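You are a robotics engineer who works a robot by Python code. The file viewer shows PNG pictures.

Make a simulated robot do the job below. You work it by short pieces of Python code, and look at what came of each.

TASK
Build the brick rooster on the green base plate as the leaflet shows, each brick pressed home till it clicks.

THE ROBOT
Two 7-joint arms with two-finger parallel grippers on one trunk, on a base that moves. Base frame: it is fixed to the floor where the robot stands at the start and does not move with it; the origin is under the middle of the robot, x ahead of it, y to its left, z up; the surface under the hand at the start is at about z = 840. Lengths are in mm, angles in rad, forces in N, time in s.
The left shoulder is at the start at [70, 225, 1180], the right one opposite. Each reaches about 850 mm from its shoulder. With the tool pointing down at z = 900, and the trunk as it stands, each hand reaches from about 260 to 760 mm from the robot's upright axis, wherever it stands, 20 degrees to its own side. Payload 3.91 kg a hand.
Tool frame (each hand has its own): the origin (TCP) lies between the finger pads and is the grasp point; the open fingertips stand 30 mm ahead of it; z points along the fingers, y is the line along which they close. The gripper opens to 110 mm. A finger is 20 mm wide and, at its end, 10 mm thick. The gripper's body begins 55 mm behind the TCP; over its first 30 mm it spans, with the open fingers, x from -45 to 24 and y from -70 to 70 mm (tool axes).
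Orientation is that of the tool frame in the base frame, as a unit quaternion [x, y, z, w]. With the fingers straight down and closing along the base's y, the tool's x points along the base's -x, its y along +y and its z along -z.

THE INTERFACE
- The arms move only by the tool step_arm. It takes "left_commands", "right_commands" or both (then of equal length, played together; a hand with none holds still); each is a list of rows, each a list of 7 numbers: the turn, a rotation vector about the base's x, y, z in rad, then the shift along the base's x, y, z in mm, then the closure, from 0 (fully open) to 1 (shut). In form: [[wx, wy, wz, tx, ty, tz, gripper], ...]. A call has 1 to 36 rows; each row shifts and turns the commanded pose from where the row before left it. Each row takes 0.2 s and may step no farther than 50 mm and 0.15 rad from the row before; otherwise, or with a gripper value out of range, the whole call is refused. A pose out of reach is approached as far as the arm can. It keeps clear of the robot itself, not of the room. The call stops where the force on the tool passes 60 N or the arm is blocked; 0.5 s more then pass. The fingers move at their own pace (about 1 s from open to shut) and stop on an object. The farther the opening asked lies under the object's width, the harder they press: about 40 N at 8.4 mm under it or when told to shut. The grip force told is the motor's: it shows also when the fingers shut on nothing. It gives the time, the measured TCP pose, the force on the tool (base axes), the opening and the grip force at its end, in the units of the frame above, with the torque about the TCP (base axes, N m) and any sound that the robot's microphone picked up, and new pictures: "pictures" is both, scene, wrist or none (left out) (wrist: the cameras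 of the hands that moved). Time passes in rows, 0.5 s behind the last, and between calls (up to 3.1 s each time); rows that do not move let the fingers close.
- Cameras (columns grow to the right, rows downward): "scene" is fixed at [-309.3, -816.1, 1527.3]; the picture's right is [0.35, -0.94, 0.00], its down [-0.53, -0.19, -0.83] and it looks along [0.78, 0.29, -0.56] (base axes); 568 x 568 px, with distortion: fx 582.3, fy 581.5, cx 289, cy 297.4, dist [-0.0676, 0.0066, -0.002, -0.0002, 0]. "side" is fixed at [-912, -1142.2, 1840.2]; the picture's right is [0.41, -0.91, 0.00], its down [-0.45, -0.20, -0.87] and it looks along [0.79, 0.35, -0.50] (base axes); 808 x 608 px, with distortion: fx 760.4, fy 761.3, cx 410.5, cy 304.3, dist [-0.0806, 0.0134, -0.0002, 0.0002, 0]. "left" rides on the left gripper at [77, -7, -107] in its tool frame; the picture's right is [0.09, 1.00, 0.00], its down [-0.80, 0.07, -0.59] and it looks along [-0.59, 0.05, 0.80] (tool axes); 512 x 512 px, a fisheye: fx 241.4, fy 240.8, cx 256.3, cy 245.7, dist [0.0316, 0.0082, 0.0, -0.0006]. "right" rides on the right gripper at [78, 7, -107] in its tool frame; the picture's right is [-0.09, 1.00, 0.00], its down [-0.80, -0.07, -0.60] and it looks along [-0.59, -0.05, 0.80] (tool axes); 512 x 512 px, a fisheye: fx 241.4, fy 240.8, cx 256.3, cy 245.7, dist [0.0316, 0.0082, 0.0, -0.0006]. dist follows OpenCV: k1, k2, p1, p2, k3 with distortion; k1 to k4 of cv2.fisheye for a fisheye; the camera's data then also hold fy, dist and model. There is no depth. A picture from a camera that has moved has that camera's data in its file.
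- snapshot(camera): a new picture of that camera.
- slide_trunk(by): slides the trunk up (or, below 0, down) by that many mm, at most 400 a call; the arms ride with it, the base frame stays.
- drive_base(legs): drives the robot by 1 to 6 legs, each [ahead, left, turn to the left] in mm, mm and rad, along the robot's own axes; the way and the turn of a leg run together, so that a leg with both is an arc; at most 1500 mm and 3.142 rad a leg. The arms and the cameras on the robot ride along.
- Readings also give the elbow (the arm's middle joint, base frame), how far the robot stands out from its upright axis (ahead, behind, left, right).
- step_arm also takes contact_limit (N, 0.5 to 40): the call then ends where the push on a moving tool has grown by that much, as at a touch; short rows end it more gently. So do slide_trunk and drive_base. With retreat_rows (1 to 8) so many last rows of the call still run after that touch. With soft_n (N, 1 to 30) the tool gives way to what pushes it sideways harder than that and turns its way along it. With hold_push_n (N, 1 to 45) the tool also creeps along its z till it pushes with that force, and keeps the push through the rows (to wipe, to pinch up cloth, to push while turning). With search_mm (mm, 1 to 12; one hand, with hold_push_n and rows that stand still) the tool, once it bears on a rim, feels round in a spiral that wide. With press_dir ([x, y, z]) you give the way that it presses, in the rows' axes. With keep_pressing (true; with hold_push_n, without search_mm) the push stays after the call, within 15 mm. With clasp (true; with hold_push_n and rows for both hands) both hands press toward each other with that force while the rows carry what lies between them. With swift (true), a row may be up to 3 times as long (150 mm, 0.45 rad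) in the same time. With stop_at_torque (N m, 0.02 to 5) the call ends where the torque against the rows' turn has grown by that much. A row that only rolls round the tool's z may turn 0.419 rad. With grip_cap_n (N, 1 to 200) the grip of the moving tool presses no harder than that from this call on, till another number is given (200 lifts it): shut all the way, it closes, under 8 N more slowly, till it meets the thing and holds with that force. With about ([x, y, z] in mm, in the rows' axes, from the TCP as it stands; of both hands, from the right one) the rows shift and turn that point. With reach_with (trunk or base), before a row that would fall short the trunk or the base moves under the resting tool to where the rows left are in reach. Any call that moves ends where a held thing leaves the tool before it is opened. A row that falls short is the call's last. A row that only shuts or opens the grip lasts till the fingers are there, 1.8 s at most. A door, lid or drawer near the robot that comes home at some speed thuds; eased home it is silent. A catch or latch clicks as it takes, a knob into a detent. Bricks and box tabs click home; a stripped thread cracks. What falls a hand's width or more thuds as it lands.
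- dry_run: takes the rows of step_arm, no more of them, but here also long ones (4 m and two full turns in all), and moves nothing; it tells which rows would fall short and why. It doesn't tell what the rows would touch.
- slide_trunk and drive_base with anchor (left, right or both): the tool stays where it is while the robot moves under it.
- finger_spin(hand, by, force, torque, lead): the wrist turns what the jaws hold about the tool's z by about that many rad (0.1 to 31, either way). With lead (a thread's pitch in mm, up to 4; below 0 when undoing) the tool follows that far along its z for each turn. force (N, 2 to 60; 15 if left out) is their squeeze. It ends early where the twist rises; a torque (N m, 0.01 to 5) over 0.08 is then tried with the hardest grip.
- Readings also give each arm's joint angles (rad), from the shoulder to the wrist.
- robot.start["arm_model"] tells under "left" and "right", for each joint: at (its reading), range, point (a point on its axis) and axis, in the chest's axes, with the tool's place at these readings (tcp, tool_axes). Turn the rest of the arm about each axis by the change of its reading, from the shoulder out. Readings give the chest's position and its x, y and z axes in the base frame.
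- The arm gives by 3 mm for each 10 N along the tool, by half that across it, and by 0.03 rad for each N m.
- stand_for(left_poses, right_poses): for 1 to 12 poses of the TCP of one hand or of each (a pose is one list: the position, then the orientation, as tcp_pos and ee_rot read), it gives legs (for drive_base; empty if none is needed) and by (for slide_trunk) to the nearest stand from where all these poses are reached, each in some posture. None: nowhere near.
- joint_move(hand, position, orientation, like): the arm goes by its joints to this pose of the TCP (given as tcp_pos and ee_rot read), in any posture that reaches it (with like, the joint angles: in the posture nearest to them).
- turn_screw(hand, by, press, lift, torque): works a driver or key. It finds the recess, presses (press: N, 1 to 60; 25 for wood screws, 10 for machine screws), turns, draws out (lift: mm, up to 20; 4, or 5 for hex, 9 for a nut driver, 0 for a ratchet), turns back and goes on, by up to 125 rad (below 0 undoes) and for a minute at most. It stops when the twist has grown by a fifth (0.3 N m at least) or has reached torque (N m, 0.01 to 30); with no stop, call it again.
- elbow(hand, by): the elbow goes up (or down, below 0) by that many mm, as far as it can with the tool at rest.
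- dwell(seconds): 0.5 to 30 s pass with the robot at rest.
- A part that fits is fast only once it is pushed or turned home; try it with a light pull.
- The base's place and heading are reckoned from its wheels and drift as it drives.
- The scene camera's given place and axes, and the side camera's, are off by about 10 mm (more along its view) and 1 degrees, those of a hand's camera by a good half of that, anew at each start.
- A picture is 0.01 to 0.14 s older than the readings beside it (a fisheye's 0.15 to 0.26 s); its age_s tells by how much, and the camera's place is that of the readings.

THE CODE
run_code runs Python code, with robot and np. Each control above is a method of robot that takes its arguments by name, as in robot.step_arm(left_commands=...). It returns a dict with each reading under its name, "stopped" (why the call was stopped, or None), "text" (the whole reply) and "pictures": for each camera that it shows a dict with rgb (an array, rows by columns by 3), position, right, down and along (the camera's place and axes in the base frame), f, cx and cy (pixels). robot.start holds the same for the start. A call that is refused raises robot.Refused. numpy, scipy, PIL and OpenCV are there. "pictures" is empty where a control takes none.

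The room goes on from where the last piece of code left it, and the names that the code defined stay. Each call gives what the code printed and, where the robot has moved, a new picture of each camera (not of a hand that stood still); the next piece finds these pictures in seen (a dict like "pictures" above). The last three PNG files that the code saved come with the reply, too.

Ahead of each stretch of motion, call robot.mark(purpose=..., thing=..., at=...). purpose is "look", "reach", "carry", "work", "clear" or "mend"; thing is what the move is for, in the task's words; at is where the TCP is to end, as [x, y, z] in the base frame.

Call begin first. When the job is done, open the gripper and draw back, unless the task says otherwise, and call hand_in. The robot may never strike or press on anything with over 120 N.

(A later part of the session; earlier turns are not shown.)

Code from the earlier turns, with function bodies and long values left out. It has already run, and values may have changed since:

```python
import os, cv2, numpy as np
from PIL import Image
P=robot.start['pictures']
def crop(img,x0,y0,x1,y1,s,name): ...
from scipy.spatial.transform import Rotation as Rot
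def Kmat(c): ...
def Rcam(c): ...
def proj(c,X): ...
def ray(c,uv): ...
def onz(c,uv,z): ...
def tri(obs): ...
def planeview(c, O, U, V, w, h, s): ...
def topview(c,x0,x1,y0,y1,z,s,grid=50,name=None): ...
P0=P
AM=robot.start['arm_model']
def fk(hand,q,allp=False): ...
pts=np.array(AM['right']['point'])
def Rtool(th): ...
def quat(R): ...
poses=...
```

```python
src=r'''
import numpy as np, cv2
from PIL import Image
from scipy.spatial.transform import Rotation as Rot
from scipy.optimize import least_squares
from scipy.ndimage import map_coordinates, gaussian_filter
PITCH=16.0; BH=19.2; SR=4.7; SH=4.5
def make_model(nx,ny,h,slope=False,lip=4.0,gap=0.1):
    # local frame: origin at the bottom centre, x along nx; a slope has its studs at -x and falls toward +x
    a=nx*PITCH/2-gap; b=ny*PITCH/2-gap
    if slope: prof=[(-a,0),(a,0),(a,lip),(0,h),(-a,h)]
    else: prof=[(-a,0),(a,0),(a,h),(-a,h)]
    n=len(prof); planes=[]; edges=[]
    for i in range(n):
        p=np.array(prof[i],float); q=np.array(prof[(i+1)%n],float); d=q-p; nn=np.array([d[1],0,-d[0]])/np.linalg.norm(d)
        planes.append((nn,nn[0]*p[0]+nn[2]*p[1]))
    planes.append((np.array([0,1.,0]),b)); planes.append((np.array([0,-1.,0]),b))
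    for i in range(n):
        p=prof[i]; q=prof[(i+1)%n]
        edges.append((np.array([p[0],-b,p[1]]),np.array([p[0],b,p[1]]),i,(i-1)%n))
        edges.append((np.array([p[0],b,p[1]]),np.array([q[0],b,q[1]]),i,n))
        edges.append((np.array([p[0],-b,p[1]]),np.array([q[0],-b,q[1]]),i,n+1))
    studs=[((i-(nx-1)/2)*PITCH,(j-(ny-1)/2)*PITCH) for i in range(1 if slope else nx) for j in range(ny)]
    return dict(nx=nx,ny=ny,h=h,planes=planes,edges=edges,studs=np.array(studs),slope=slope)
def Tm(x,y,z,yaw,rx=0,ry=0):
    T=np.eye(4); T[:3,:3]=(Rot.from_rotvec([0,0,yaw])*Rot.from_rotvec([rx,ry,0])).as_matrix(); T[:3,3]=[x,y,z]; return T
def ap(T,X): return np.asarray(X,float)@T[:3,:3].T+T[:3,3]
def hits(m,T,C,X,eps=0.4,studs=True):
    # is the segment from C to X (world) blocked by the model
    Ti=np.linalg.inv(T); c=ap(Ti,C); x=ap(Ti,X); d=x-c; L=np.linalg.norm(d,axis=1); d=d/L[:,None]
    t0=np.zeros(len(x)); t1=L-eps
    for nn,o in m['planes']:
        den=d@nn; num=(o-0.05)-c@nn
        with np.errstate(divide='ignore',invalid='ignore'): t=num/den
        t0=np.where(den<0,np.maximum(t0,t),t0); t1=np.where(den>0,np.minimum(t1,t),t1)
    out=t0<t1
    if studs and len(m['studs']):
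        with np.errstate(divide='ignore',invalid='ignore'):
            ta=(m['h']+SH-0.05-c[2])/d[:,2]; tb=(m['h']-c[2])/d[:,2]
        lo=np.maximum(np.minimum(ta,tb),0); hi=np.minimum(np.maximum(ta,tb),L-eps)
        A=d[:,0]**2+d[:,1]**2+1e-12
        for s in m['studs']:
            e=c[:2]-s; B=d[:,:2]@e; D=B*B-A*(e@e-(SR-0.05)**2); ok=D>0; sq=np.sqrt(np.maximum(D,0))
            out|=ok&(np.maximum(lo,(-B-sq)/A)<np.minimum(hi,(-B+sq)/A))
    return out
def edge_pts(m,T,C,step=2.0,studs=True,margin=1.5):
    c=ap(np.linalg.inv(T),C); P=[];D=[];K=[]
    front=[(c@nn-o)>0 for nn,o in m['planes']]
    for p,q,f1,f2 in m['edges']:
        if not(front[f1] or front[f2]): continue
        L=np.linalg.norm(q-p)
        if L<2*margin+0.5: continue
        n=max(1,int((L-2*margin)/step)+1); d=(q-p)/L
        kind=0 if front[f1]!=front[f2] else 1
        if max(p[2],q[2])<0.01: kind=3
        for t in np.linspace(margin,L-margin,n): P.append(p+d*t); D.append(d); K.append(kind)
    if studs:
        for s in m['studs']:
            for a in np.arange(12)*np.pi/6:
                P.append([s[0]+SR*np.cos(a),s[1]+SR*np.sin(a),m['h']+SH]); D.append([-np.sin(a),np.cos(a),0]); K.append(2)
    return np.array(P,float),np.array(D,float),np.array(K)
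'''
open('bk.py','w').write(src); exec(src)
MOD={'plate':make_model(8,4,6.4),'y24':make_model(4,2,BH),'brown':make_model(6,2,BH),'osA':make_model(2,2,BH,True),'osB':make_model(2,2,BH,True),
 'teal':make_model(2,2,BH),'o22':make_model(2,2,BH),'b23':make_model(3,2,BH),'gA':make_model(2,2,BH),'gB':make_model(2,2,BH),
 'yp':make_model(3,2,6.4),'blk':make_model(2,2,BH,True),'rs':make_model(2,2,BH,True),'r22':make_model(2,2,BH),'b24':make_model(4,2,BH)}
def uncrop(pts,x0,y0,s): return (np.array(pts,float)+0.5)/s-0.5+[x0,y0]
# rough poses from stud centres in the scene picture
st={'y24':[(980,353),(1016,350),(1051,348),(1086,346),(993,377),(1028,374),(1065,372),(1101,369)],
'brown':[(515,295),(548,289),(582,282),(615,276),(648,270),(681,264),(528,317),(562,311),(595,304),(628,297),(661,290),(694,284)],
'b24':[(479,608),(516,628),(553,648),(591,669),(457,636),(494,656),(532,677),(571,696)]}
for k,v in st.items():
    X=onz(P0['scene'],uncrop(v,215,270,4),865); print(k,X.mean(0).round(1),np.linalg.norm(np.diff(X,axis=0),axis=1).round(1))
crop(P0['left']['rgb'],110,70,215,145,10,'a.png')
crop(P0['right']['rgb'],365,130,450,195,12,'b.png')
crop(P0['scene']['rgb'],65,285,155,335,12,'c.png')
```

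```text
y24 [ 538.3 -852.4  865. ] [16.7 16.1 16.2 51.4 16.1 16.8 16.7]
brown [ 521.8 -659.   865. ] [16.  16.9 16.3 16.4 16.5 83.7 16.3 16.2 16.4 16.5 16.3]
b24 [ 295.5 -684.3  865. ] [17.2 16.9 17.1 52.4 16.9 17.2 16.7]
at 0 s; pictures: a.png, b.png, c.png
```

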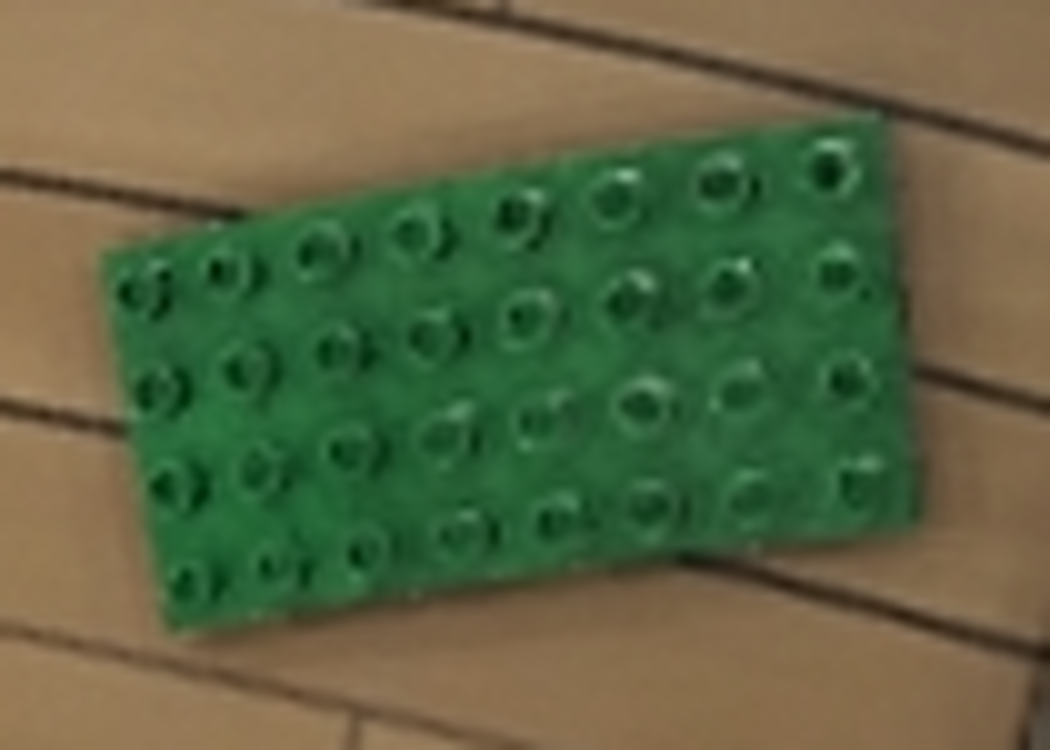

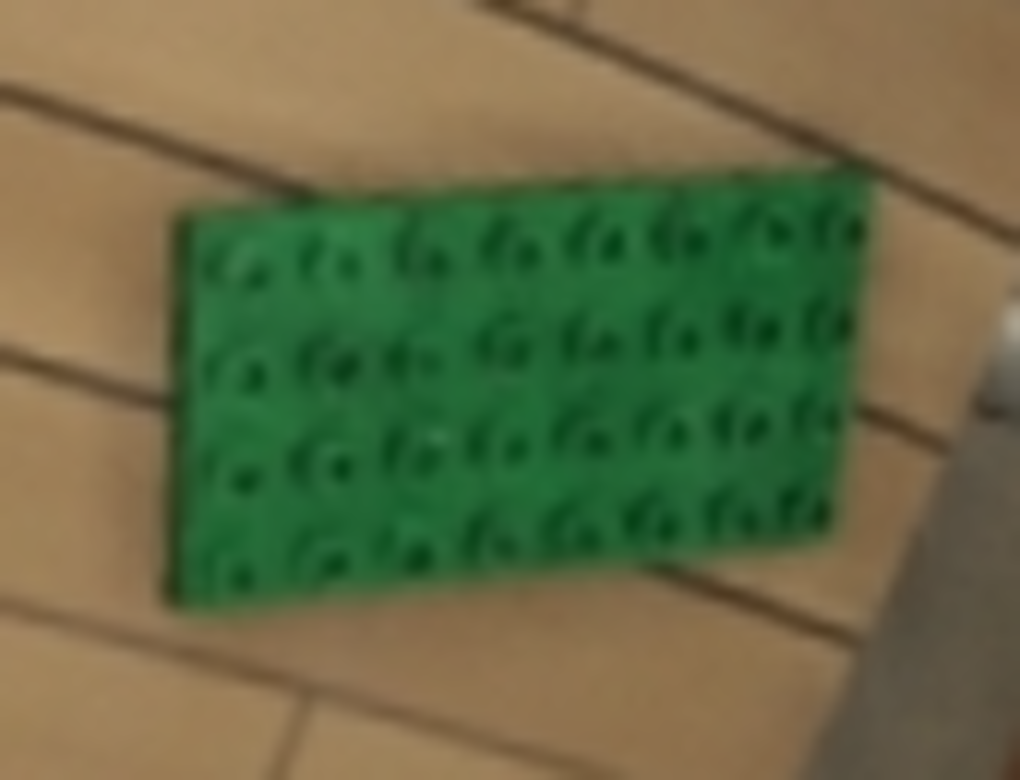

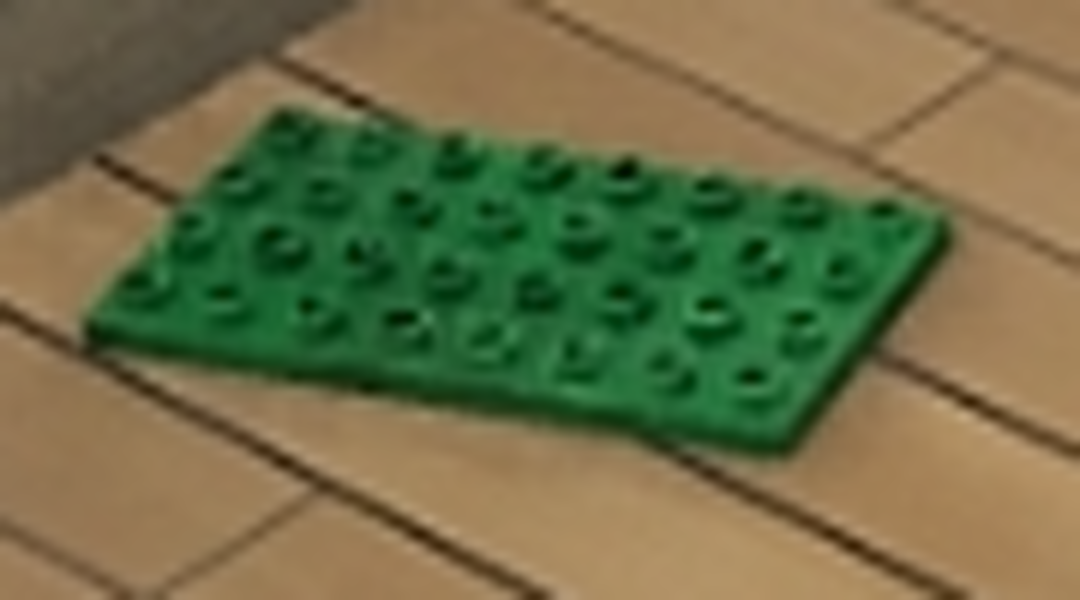

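```python
src2=r'''
def feat(rgb,sig=0.6,wl=0.35):
    a=np.log(rgb.astype(np.float64)+12.0); L=a.mean(2,keepdims=True)
    f=np.concatenate([a-L,wl*L],2)
    return np.stack([gaussian_filter(f[...,i],sig) for i in range(4)],2)
def samp(F,p):
    return np.stack([map_coordinates(F[...,i],[p[...,1],p[...,0]],order=1,mode='nearest') for i in range(F.shape[2])],-1)
def match(c,m,T,others=(),rng=3.0,mask=None,studs=False,step=2.0,thr=0.02,kinds=(0,1,3)):
    if 'F' not in c: c['F']=feat(c['rgb'])
    C=c['position']; Pl,Dl,K=edge_pts(m,T,C,step=step,studs=studs)
    X=ap(T,Pl); D=Dl@T[:3,:3].T
    vis=~hits(m,T,C,X)
    for m2,T2 in others: vis&=~hits(m2,T2,C,X)
    vis&=np.isin(K,list(kinds)+([2] if studs else []))
    p=proj(c,X); t=proj(c,X+0.5*D)-p; t/=np.linalg.norm(t,axis=1)[:,None]+1e-9; n=np.c_[-t[:,1],t[:,0]]
    H,W=c['rgb'].shape[:2]
    vis&=(p[:,0]>3)&(p[:,0]<W-4)&(p[:,1]>3)&(p[:,1]<H-4)
    if mask is not None:
        vis&=~mask[np.clip(p[:,1].round().astype(int),0,H-1),np.clip(p[:,0].round().astype(int),0,W-1)]
    Pl,K,p,n,t=Pl[vis],K[vis],p[vis],n[vis],t[vis]
    if len(p)==0: return None
    s=np.arange(-rng-0.5,rng+0.51,0.25)
    pr=sum(samp(c['F'],p[:,None]+s[None,:,None]*n[:,None]+k*t[:,None]) for k in(-0.7,0,0.7))/3
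    g=np.linalg.norm(pr[:,4:]-pr[:,:-4],axis=2); ss=s[2:-2]
    i=np.argmax(g*np.exp(-0.5*(ss/(rng*1.2))**2),1); r=np.arange(len(i))
    for _ in range(3):
        i=np.clip(i,1,len(ss)-2); i=i+np.where(g[r,i+1]>g[r,i],1,np.where(g[r,i-1]>g[r,i],-1,0))
    ok=(i>0)&(i<len(ss)-1); i=np.clip(i,1,len(ss)-2)
    # centroid of the gradient peak
    win=np.abs(ss[None]-ss[i][:,None])<=1.3; gg=np.maximum(g-0.5*g[r,i][:,None],0)*win
    off=(gg*ss).sum(1)/(gg.sum(1)+1e-12); gm=g[r,i]; ok&=gm>thr
    w=np.sqrt(np.minimum(gm/0.15,1.0))*np.choose(K,[1,0.7,0.5,0.7])
    return dict(P=Pl[ok],q=(p+off[:,None]*n)[ok],n=n[ok],w=w[ok],K=K[ok])
def eres(c,T,M): return ((proj(c,ap(T,M['P']))-M['q'])*M['n']).sum(1)*M['w']
def fit1(c,m,x0,mk,others=(),mask=None,rngs=(4,3,2,1.5),prior=None,**kw):
    x=np.array(x0,float); x0=x.copy()
    for rg in rngs:
        M=match(c,m,mk(x),others,rg,mask,**kw)
        if M is None or len(M['P'])<6: return x,9,0
        f=lambda v: np.r_[eres(c,mk(v),M),(v-x0)/np.array(prior) if prior is not None else []]
        x=least_squares(f,x,loss='soft_l1',f_scale=0.4).x
    return x,np.sqrt(np.mean(eres(c,mk(x),M)**2)),len(M['P'])
def overlay(c,items,box,s,name=None,col=(255,255,255),extra=None):
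    x0,y0,x1,y1=[int(v) for v in box]; H,W=c['rgb'].shape[:2]; x0=max(x0,0);y0=max(y0,0);x1=min(x1,W);y1=min(y1,H)
    im=cv2.resize(c['rgb'][y0:y1,x0:x1],None,fx=s,fy=s,interpolation=cv2.INTER_CUBIC)
    for m,T in items:
        Pl,Dl,K=edge_pts(m,T,c['position'],step=1.5,margin=0); X=ap(T,Pl); vis=np.ones(len(X),bool)
        for m2,T2 in items: vis&=~hits(m2,T2,c['position'],X)
        for p in (proj(c,X[vis])-[x0,y0]+0.5)*s-0.5:
            cv2.circle(im,(int(round(p[0])),int(round(p[1]))),1,col,-1)
    if extra is not None:
        for p in (np.array(extra)-[x0,y0]+0.5)*s-0.5: cv2.circle(im,(int(round(p[0])),int(round(p[1]))),2,(0,255,255),-1)
    if name: Image.fromarray(im).save(name)
    return im
'''
open('bk2.py','w').write(src2); exec(src2)
d=np.radians
def adj(c,v):
    R=Rcam(c)@Rot.from_rotvec(v[3:6]).as_matrix().T
    o=dict(c); o['position']=c['position']+v[:3]; o['right'],o['down'],o['along']=R; return o
# coarse adjustment from hand-picked points
obs=[] # (cam, point id, uv)
def add(cam,ids,pts,x0,y0,s):
    for i,u in zip(ids,uncrop(pts,x0,y0,s)): obs.append((cam,i,u))
pl=['NR','NL','FL','FR']
add('left',pl,[(100,255),(885,115),(920,525),(172,635)],110,70,10)
add('right',pl,[(190,213),(878,167),(830,540),(180,610)],365,130,12)
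add('scene',pl,[(782,440),(85,320),(278,105),(945,215)],65,285,12)
add('side',pl,[(870,160),(735,135),(771,98),(902,121)],0,280,3)
ids=['b0','b3','b4','b7','o0','o1','o2','o3','y0','y3','y4','y7','t']
add('scene',ids,[(479,608),(591,669),(457,636),(571,696),(151,527),(187,539),(131,553),(168,567),(980,353),(1086,346),(993,377),(1101,369),(319,315)],215,270,4)
add('right',['b0','b3','b4','b7','o0','o1','o2','o3','t'],[(452,285),(334,291),(451,235),(333,242),(840,166),(787,175),(838,115),(785,121),(868,630)],10,40,5)
add('scene',['gB','yc'],[(1042,238),(1040,361)],215,270,4); add('right',['gB','yc'],[(378,1085),(283,930)],10,40,5)
add('scene',['lf'],[(810,922)],155,120,5); add('side',['lf'],[(793,912)],305,175,6); add('left',['lf'],[(95,88)],0,180,5); add('right',['lf'],[(1012,1022)],10,40,5)
names=['right','left','scene','side']; pid=sorted(set(o[1] for o in obs))
zoff={k:(5 if k in pl else 0 if k=='lf' else 26) for k in pid}
X0=[]
for k in pid:
    o=[o for o in obs if o[1]==k][0]; X0.append(onz(P0[o[0]],o[2],840+zoff[k])[0,:2])
def f(v):
    cs={n:adj(P0[n],v[6*i:6*i+6]) for i,n in enumerate(names)}; zt=v[24]; pitch=v[25]
    XY=v[26:].reshape(-1,2); X={k:np.r_[XY[i],zt+zoff[k]] for i,k in enumerate(pid)}
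    r=[(proj(cs[c],X[k])[0]-u)/0.5 for c,k,u in obs]
    for i,n in enumerate(names):
        s=0.6 if i<2 else 1; r.append(v[6*i:6*i+3]/(7*s)); r.append(v[6*i+3:6*i+6]/(0.011*s))
    for a,b,n in [('NR','NL',8),('FR','FL',8),('NR','FR',4),('NL','FL',4),('b0','b3',3),('b4','b7',3),('y0','y3',3),('y4','y7',3)]:
        r.append([(np.linalg.norm(X[a]-X[b])-n*pitch)/0.5])
    r.append([(zt-840)/10])
    return np.concatenate(r)
sol=least_squares(f,np.r_[np.zeros(24),840,16,np.ravel(X0)]); v=sol.x
np.set_printoptions(precision=3,suppress=True,linewidth=150)
print(sol.cost,v[:24].reshape(4,6),v[24:26]); print(dict(zip(pid,v[26:].reshape(-1,2).round(1).tolist())))
C0={n:adj(P0[n],v[6*i:6*i+6]) for i,n in enumerate(names)}; ZT=v[24]
topview(C0['scene'],250,750,-950,-450,ZT+22,2.2,name='a.png');
```

```text
19.018821077972564 [[-1.947  6.189  6.29   0.009  0.001  0.   ]
 [ 0.133 -3.902 -4.876  0.007  0.003 -0.001]
 [ 8.21  -0.46  -5.685 -0.007  0.013 -0.009]
 [-3.171 -5.891  3.873 -0.001  0.001 -0.007]] [835.682  15.955]
{'FL': [487.6, -90.8], 'FR': [501.4, -217.4], 'NL': [424.2, -97.7], 'NR': [438.0, -224.6], 'b0': [300.8, -675.9], 'b3': [287.3, -722.2], 'b4': [284.7, -672.0], 'b7': [271.6, -718.3], 'gB': [609.3, -857.2], 'lf': [620.4, -547.2], 'o0': [298.6, -541.2], 'o1': [297.5, -557.2], 'o2': [283.1, -539.4], 'o3': [281.2, -555.5], 't': [443.9, -560.1], 'y0': [517.2, -839.1], 'y3': [537.3, -882.5], 'y4': [503.3, -846.3], 'y7': [523.6, -889.7], 'yc': [521.1, -864.3]}
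at 0 s; pictures: a.png
```

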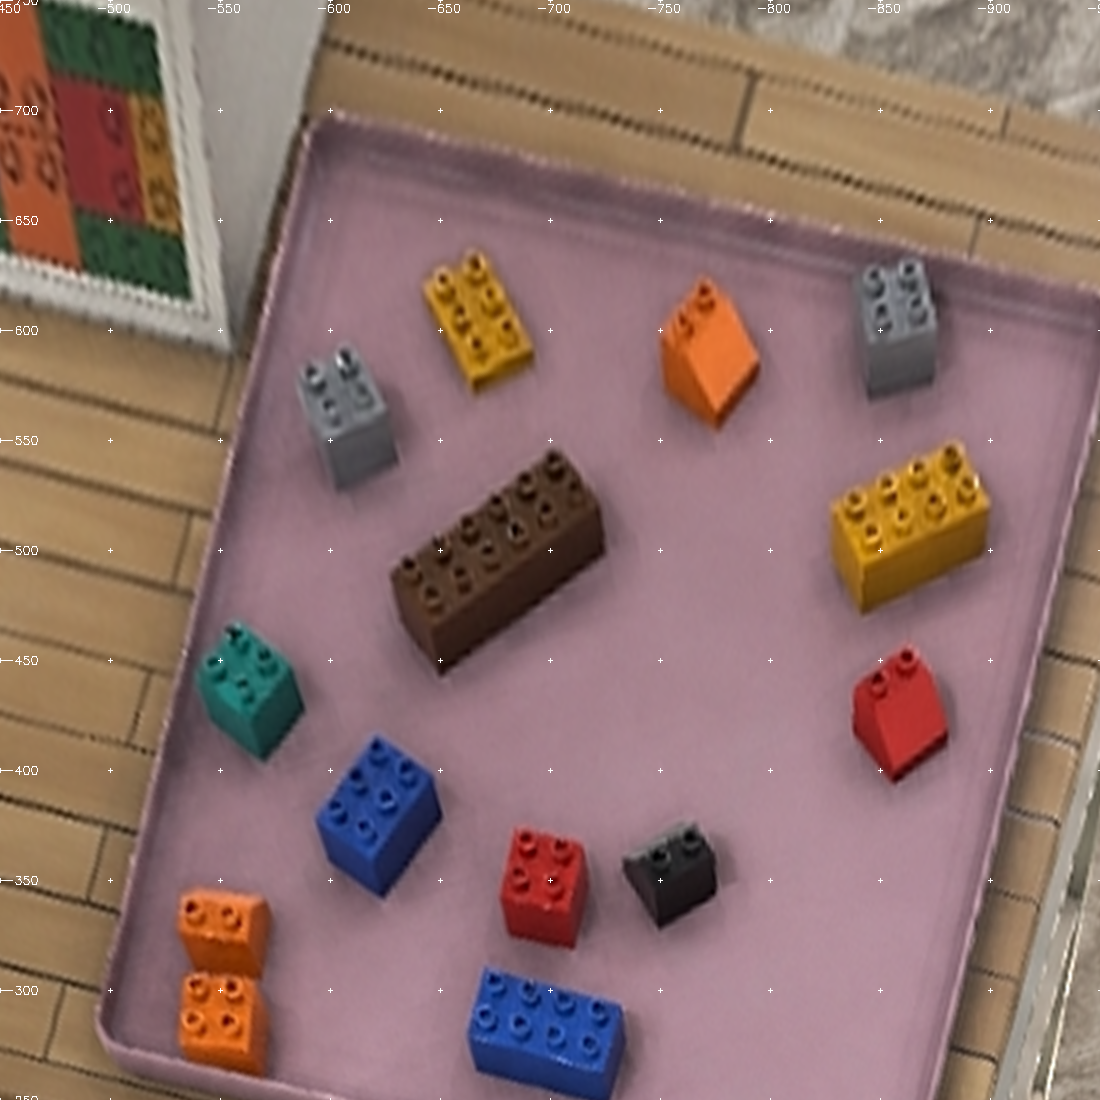

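```python
G={'y24':(520,-864,-64),'brown':(510,-675,-52),'osA':(342,-548,-6),'osB':(596,-772,-132),'teal':(448,-560,-37),'o22':(291,-548,-6),'b23':(392,-619,-32),
'gA':(574,-605,25),'gB':(614,-856,8),'yp':(626,-663,25),'blk':(368,-754,27),'rs':(436,-860,-148),'r22':(357,-696,-10),'b24':(286,-697,-105)}
POSE={}
ZTR=ZT+2.5
for k,g in G.items():
    x,r,n=fit1(C0['scene'],MOD[k],[g[0],g[1],d(g[2])],lambda v:Tm(v[0],v[1],ZTR,v[2]))
    POSE[k]=np.array([x[0],x[1],ZTR,x[2]]); print(k,x[:2].round(1),np.degrees(x[2]).round(1),round(r,2),n)
MOD['plate']=make_model(8,4,5.0)
x,r,n=fit1(C0['left'],MOD['plate'],[463,-157.6,d(-84)],lambda v:Tm(v[0],v[1],ZT,v[2])); POSE['plate']=np.array([x[0],x[1],ZT,x[2]]); print(x[:2],np.degrees(x[2]),r,n)
items=[(MOD[k],Tm(*p)) for k,p in POSE.items()]
overlay(C0['scene'],items,(215,290,515,470),4.5,'a.png');
overlay(C0['right'],items,(30,45,220,280),5,'b.png');
```

```text
y24 [ 521.6 -863.4] -63.8 0.52 129
brown [ 505.2 -674.6] -53.5 0.25 183
osA [ 339.6 -548.6] -3.3 0.38 116
osB [ 600.2 -773. ] -125.9 0.38 98
teal [ 445.3 -560. ] -41.8 0.43 95
o22 [ 293.8 -548.8] -13.3 0.58 87
b23 [ 387.5 -619.9] -35.5 0.34 114
gA [ 570.8 -605. ] 24.5 0.19 107
gB [ 612.8 -857.3] 12.6 0.16 108
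yp [ 618.6 -664.6] 26.9 0.42 91
blk [ 366.6 -753.5] 27.9 0.34 120
rs [ 434.7 -860.8] -140.3 0.38 95
r22 [ 354.6 -696.4] -11.4 0.3 96
b24 [ 286.4 -697.5] -104.4 0.35 141
[ 462.829 -157.72 ] -83.62007090563843 0.3253322036955203 223
at 0 s; pictures: a.png, b.png
```

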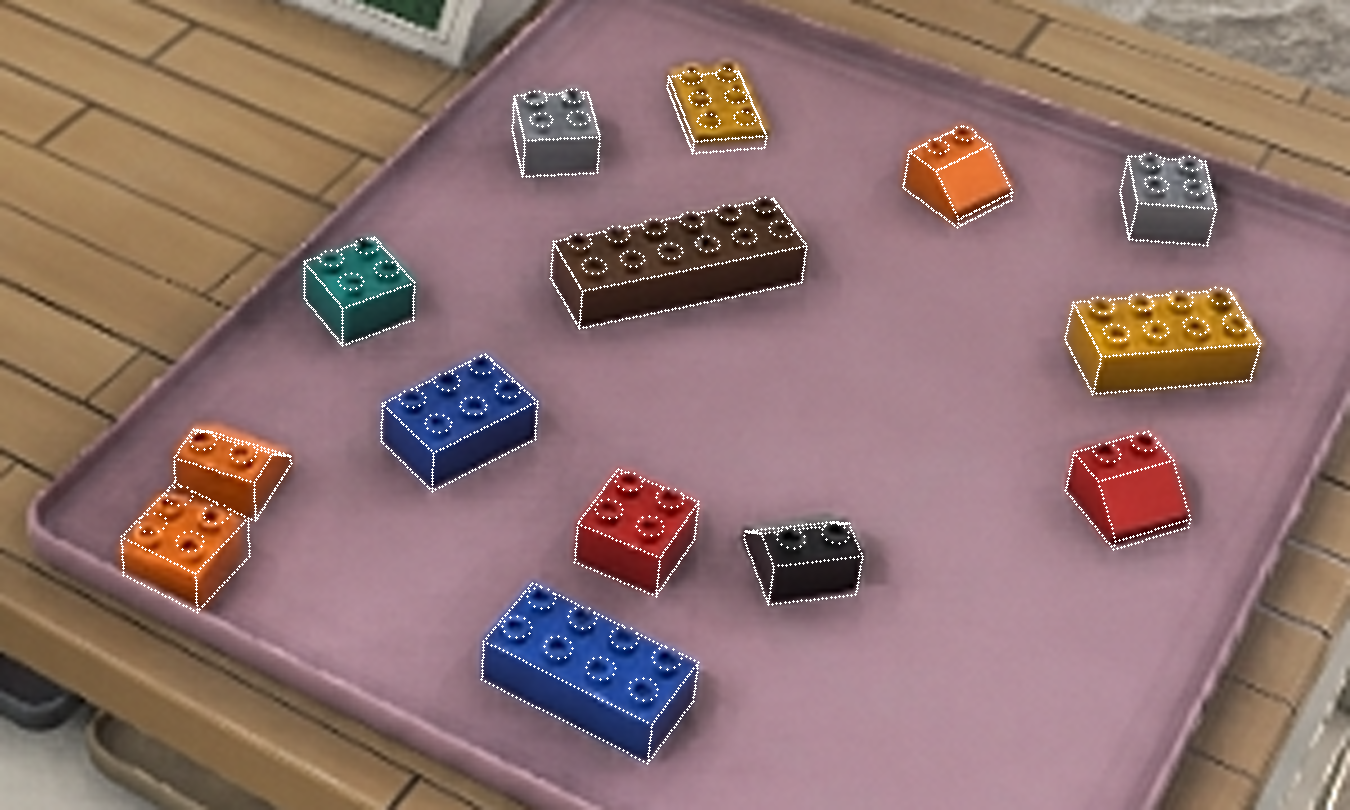

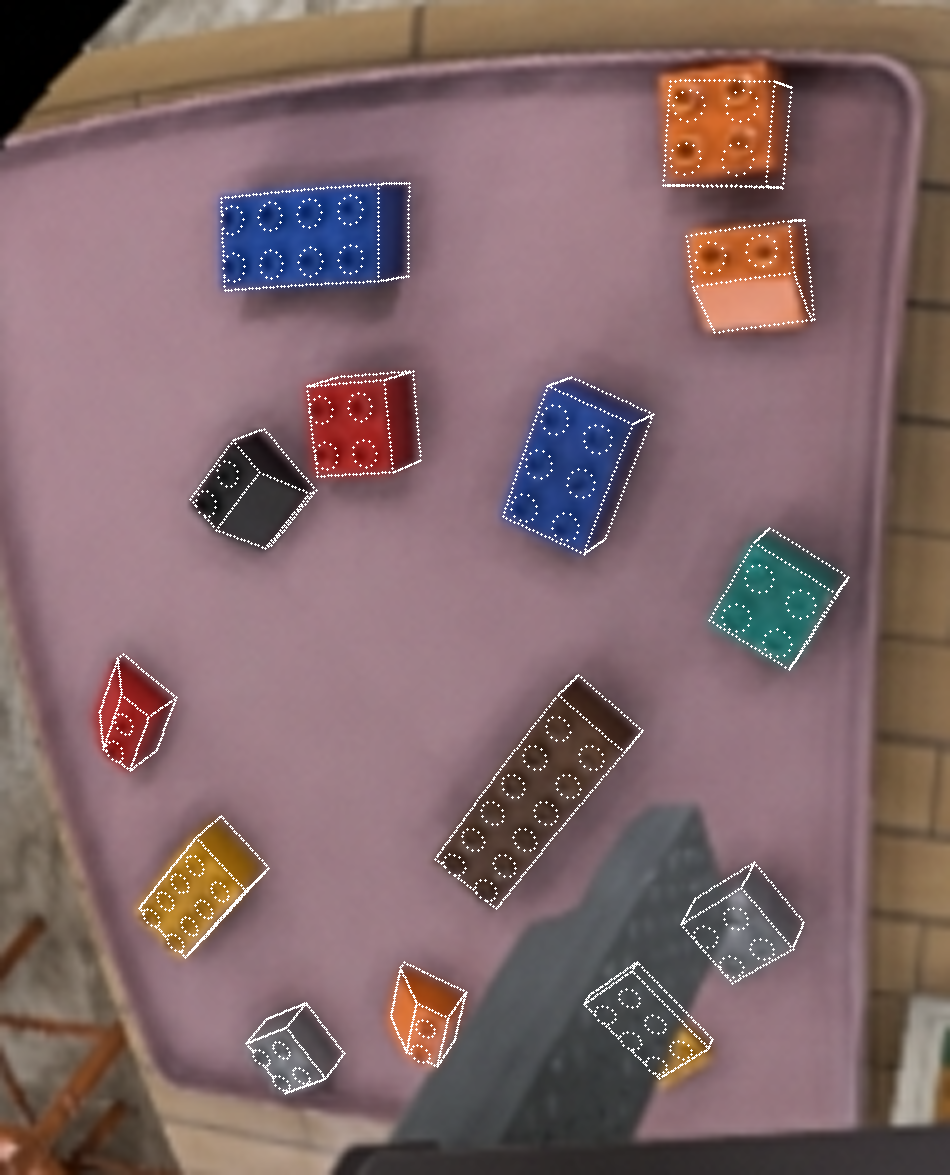

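```python
avg={}
for cam in ['scene','side','left']:
    ims=[robot.snapshot(camera=cam)['pictures'][cam]['rgb'].astype(np.float32) for i in range(6)]
    avg[cam]=np.mean(ims,0)
    print(cam,np.std(ims,0).mean())
for cam in avg: C0[cam]['avg']=avg[cam]
# leaflet plane from its corners
bl=onz(C0['scene'],uncrop([(52,630)],155,120,5),ZT+2)[0]; br=onz(C0['scene'],uncrop([(810,922)],155,120,5),ZT+2)[0]
U=(br-bl)/np.linalg.norm(br-bl); print(bl,br,np.linalg.norm(br-bl))
vv=ray(C0['scene'],uncrop([(1038,190)],155,120,5))[0]; t=((br-C0['scene']['position'])@U)/(vv@U); tr=C0['scene']['position']+t*vv
V=(br-tr); Hh=np.linalg.norm(V); V/=Hh; print(tr,Hh,V)
LW=np.linalg.norm(br-bl); LO=bl-V*Hh
def leaf(c,u0,v0,w,h,s):
    cc=dict(c); cc['rgb']=c.get('avg',c['rgb'])
    return np.clip(planeview(cc,LO+U*u0+V*v0,U,V,w,h,s),0,255).astype(np.uint8)
Image.fromarray(leaf(C0['scene'],0,0,LW,Hh,3.2)).save('a.png')
Image.fromarray(leaf(C0['side'],0,0,LW,Hh,3.2)).save('b.png')
Image.fromarray(leaf(C0['left'],0,0,LW,Hh,3.2)).save('c.png')
```

```text
scene 0.722321
side 0.67592657
left 2.3336442
[ 723.074 -139.768  837.682] [ 618.815 -547.156  837.682] 420.5168062614861
[ 768.441 -585.448 1097.968] 302.6596411031217 [-0.494  0.127 -0.86 ]
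at 0 s; pictures: a.png, b.png, c.png
```

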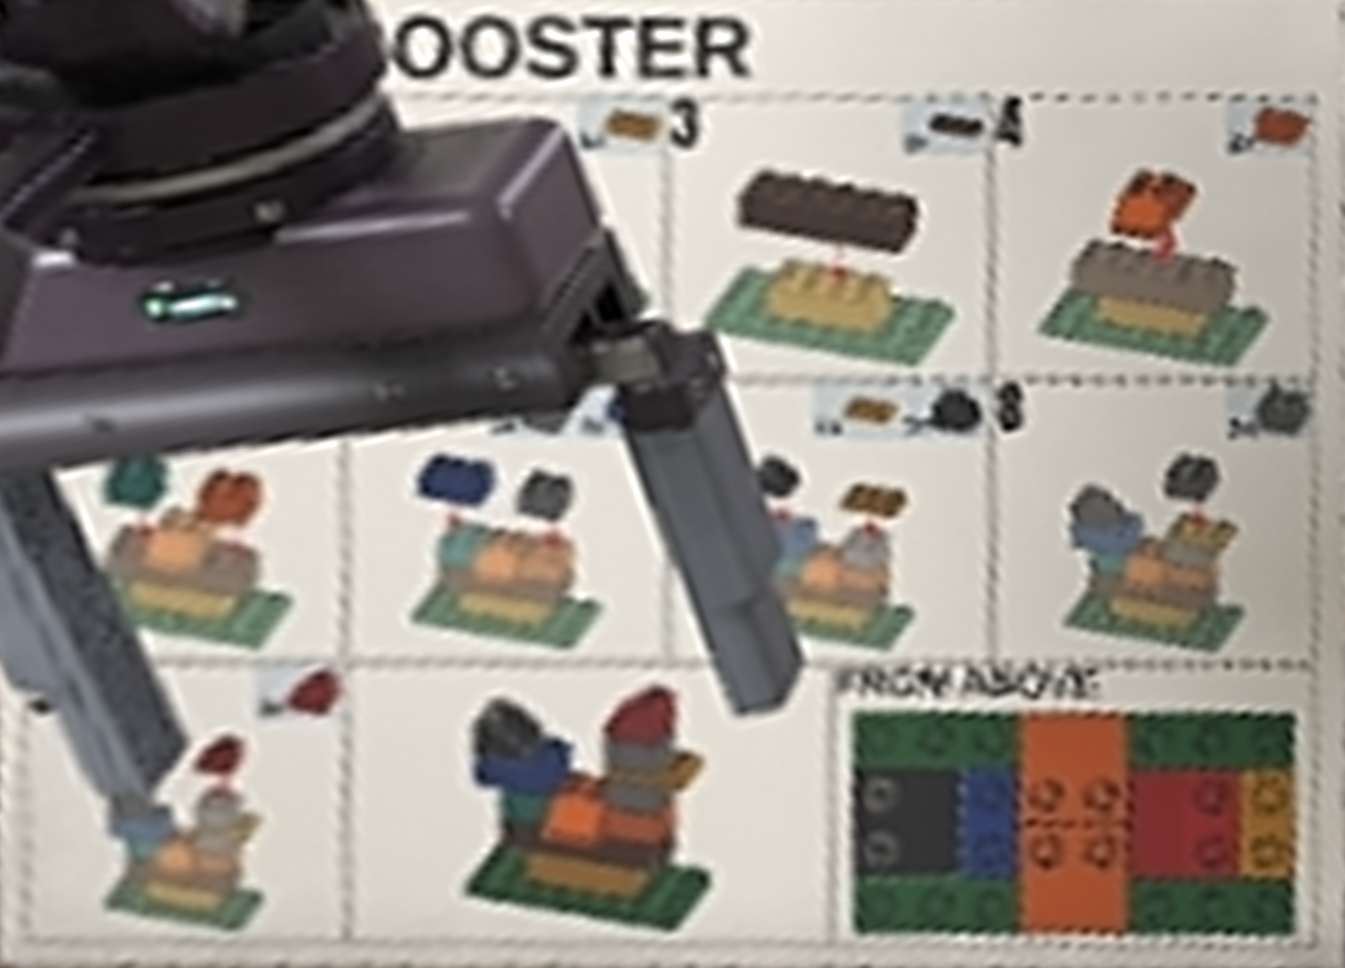

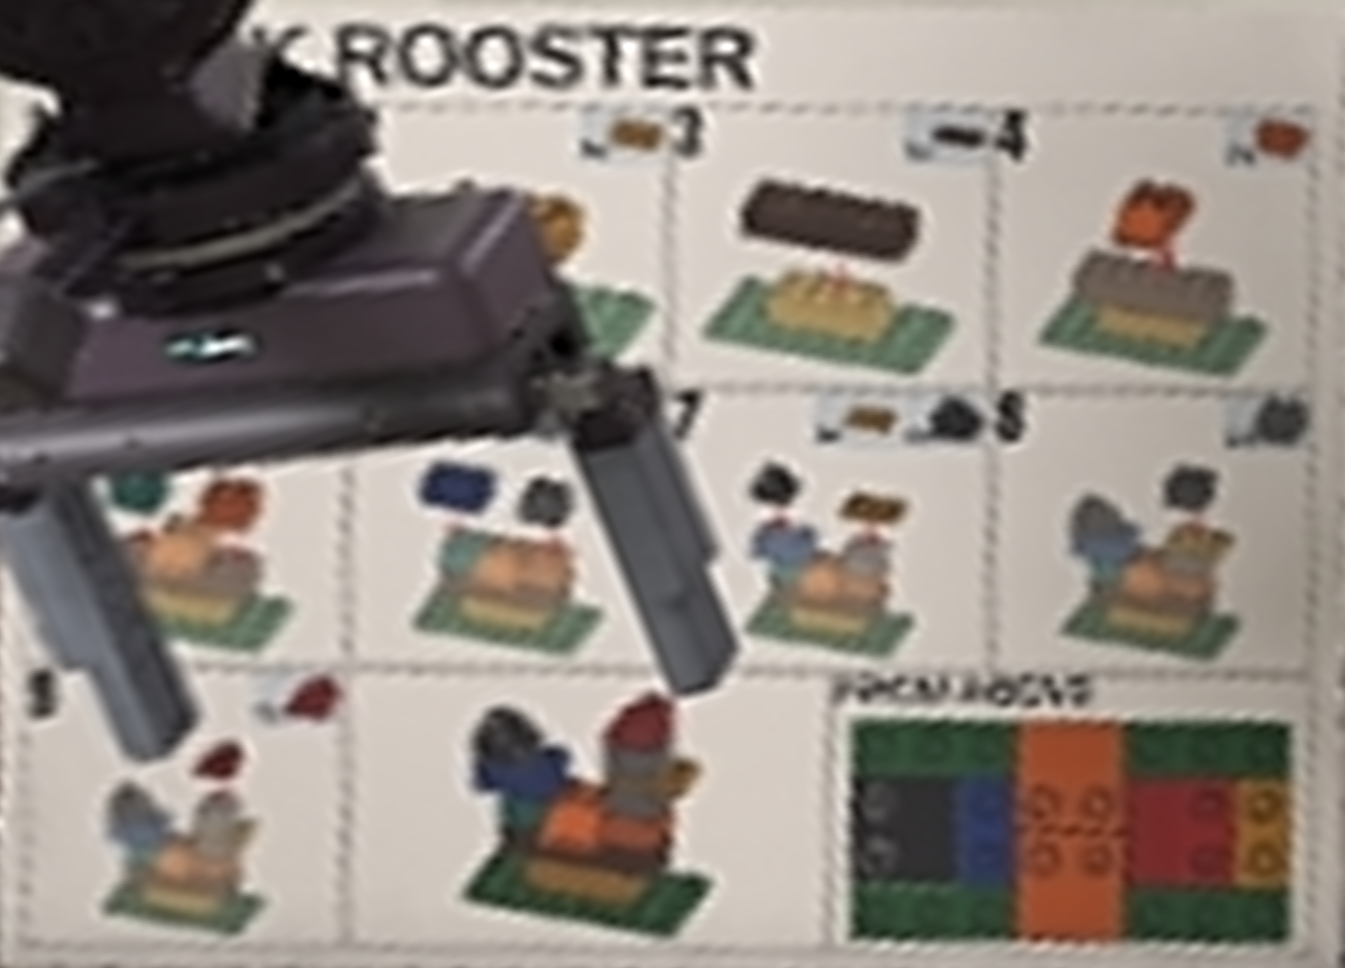

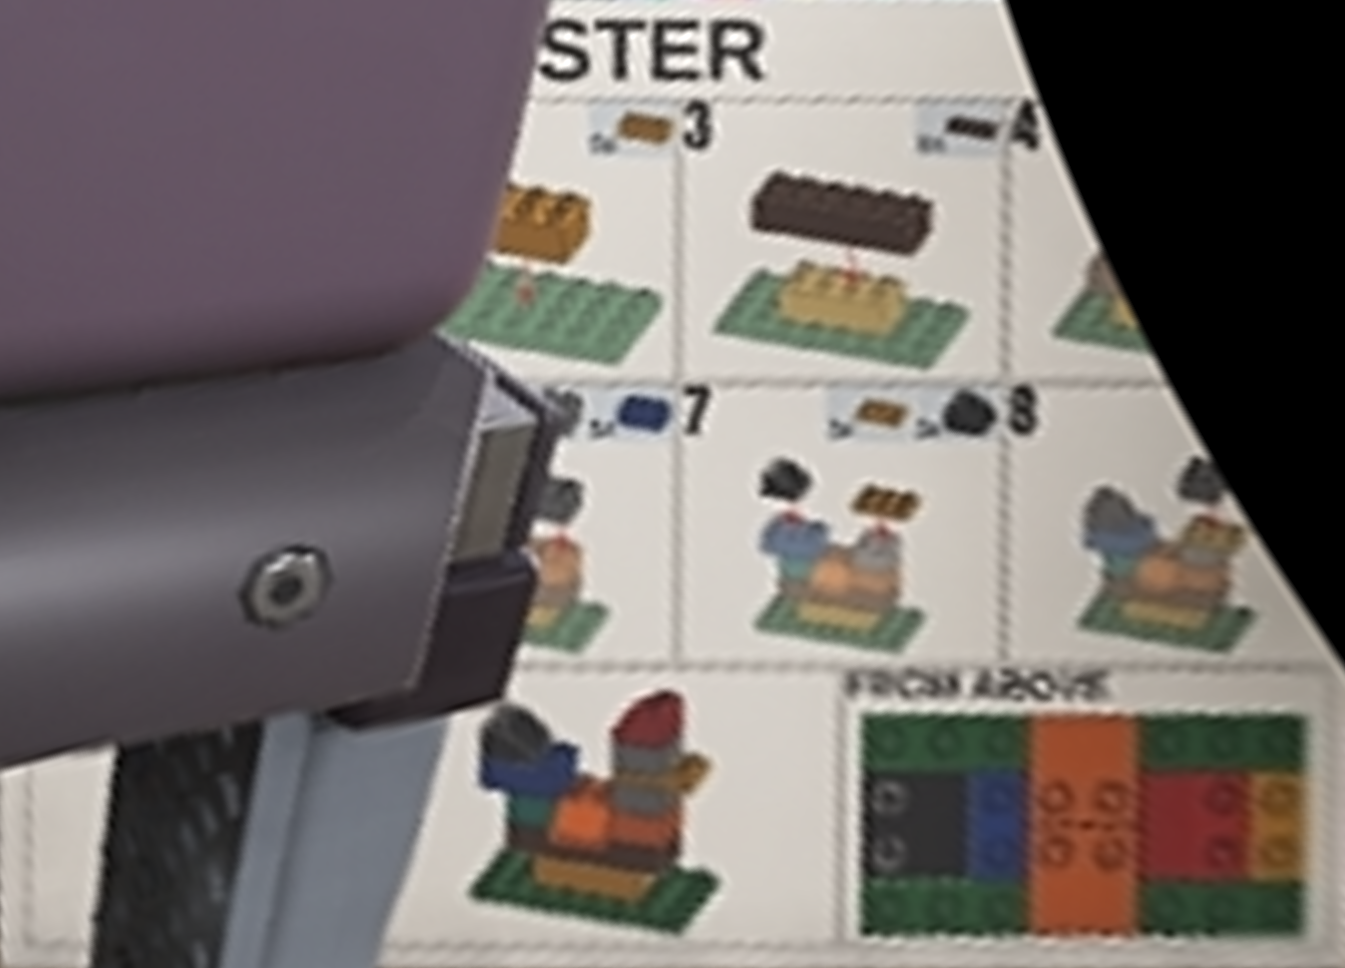

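```python
# the model in the plate's frame: centre column (mm from the plate's middle toward the head), across, bottom height, yaw
HP=6.4
BUILD={'y24':(0,0,0,0),'brown':(0,0,BH,0),'osA':(0,16,2*BH,90),'osB':(0,-16,2*BH,-90),'teal':(-32,0,2*BH,0),'o22':(32,0,2*BH,0),
 'gA':(32,0,3*BH,0),'b23':(-40,0,3*BH,0),'yp':(40,0,4*BH,0),'blk':(-48,0,4*BH,0),'gB':(32,0,4*BH+HP,0),'rs':(32,0,5*BH+HP,180)}
im=leaf(C0['left'],125,205,120,95,9).copy()
o=(np.array([470,893])/3.2-[125,205])*9; ex=np.array([215,33])/128/3.2*9; ey=np.array([35,-50])/64/3.2*9; ez=np.array([0,-25/16])/3.2*9
Cv=np.array([np.sin(d(18))*np.cos(d(27.7)),-np.cos(d(18))*np.cos(d(27.7)),np.sin(d(27.7))])*1e4
its=[(MOD[k],Tm(b[0],b[1],b[2],d(b[3]))) for k,b in BUILD.items()]+[(MOD['plate'],Tm(0,0,-5,0))]
for m,T in its:
    Pl,Dl,K=edge_pts(m,T,Cv,step=1.5,margin=0,studs=False); X=ap(T,Pl); vis=np.ones(len(X),bool)
    for m2,T2 in its: vis&=~hits(m2,T2,Cv,X)
    for p in X[vis]:
        q=o+(p[0]+64)*ex+(p[1]+32)*ey+p[2]*ez; cv2.circle(im,(int(q[0]),int(q[1])),1,(255,255,255),-1)
Image.fromarray(im).save('a.png')
e=onz(C0['scene'],[(36,320),(150,377),(306,462),(449,543)],ZT); print(e)
e2=onz(C0['right'],[(459,123),(330,67),(213,46),(114,46)],ZT); print(e2)
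topview(C0['right'],-400,500,-1200,300,0,0.7,grid=100,name='b.png')
topview(C0['side'],-400,600,-1000,400,100,0.8,grid=100,name='c.png');
```

```text
[[ 380.614  -43.99   835.682]
 [ 315.99  -341.553  835.682]
 [ 233.975 -652.654  835.682]
 [ 169.588 -869.892  835.682]]
[[ 378.838  -46.165  835.682]
 [ 307.195 -316.512  835.682]
 [ 263.416 -489.165  835.682]
 [ 221.791 -647.155  835.682]]
at 0 s; pictures: a.png, b.png, c.png
```

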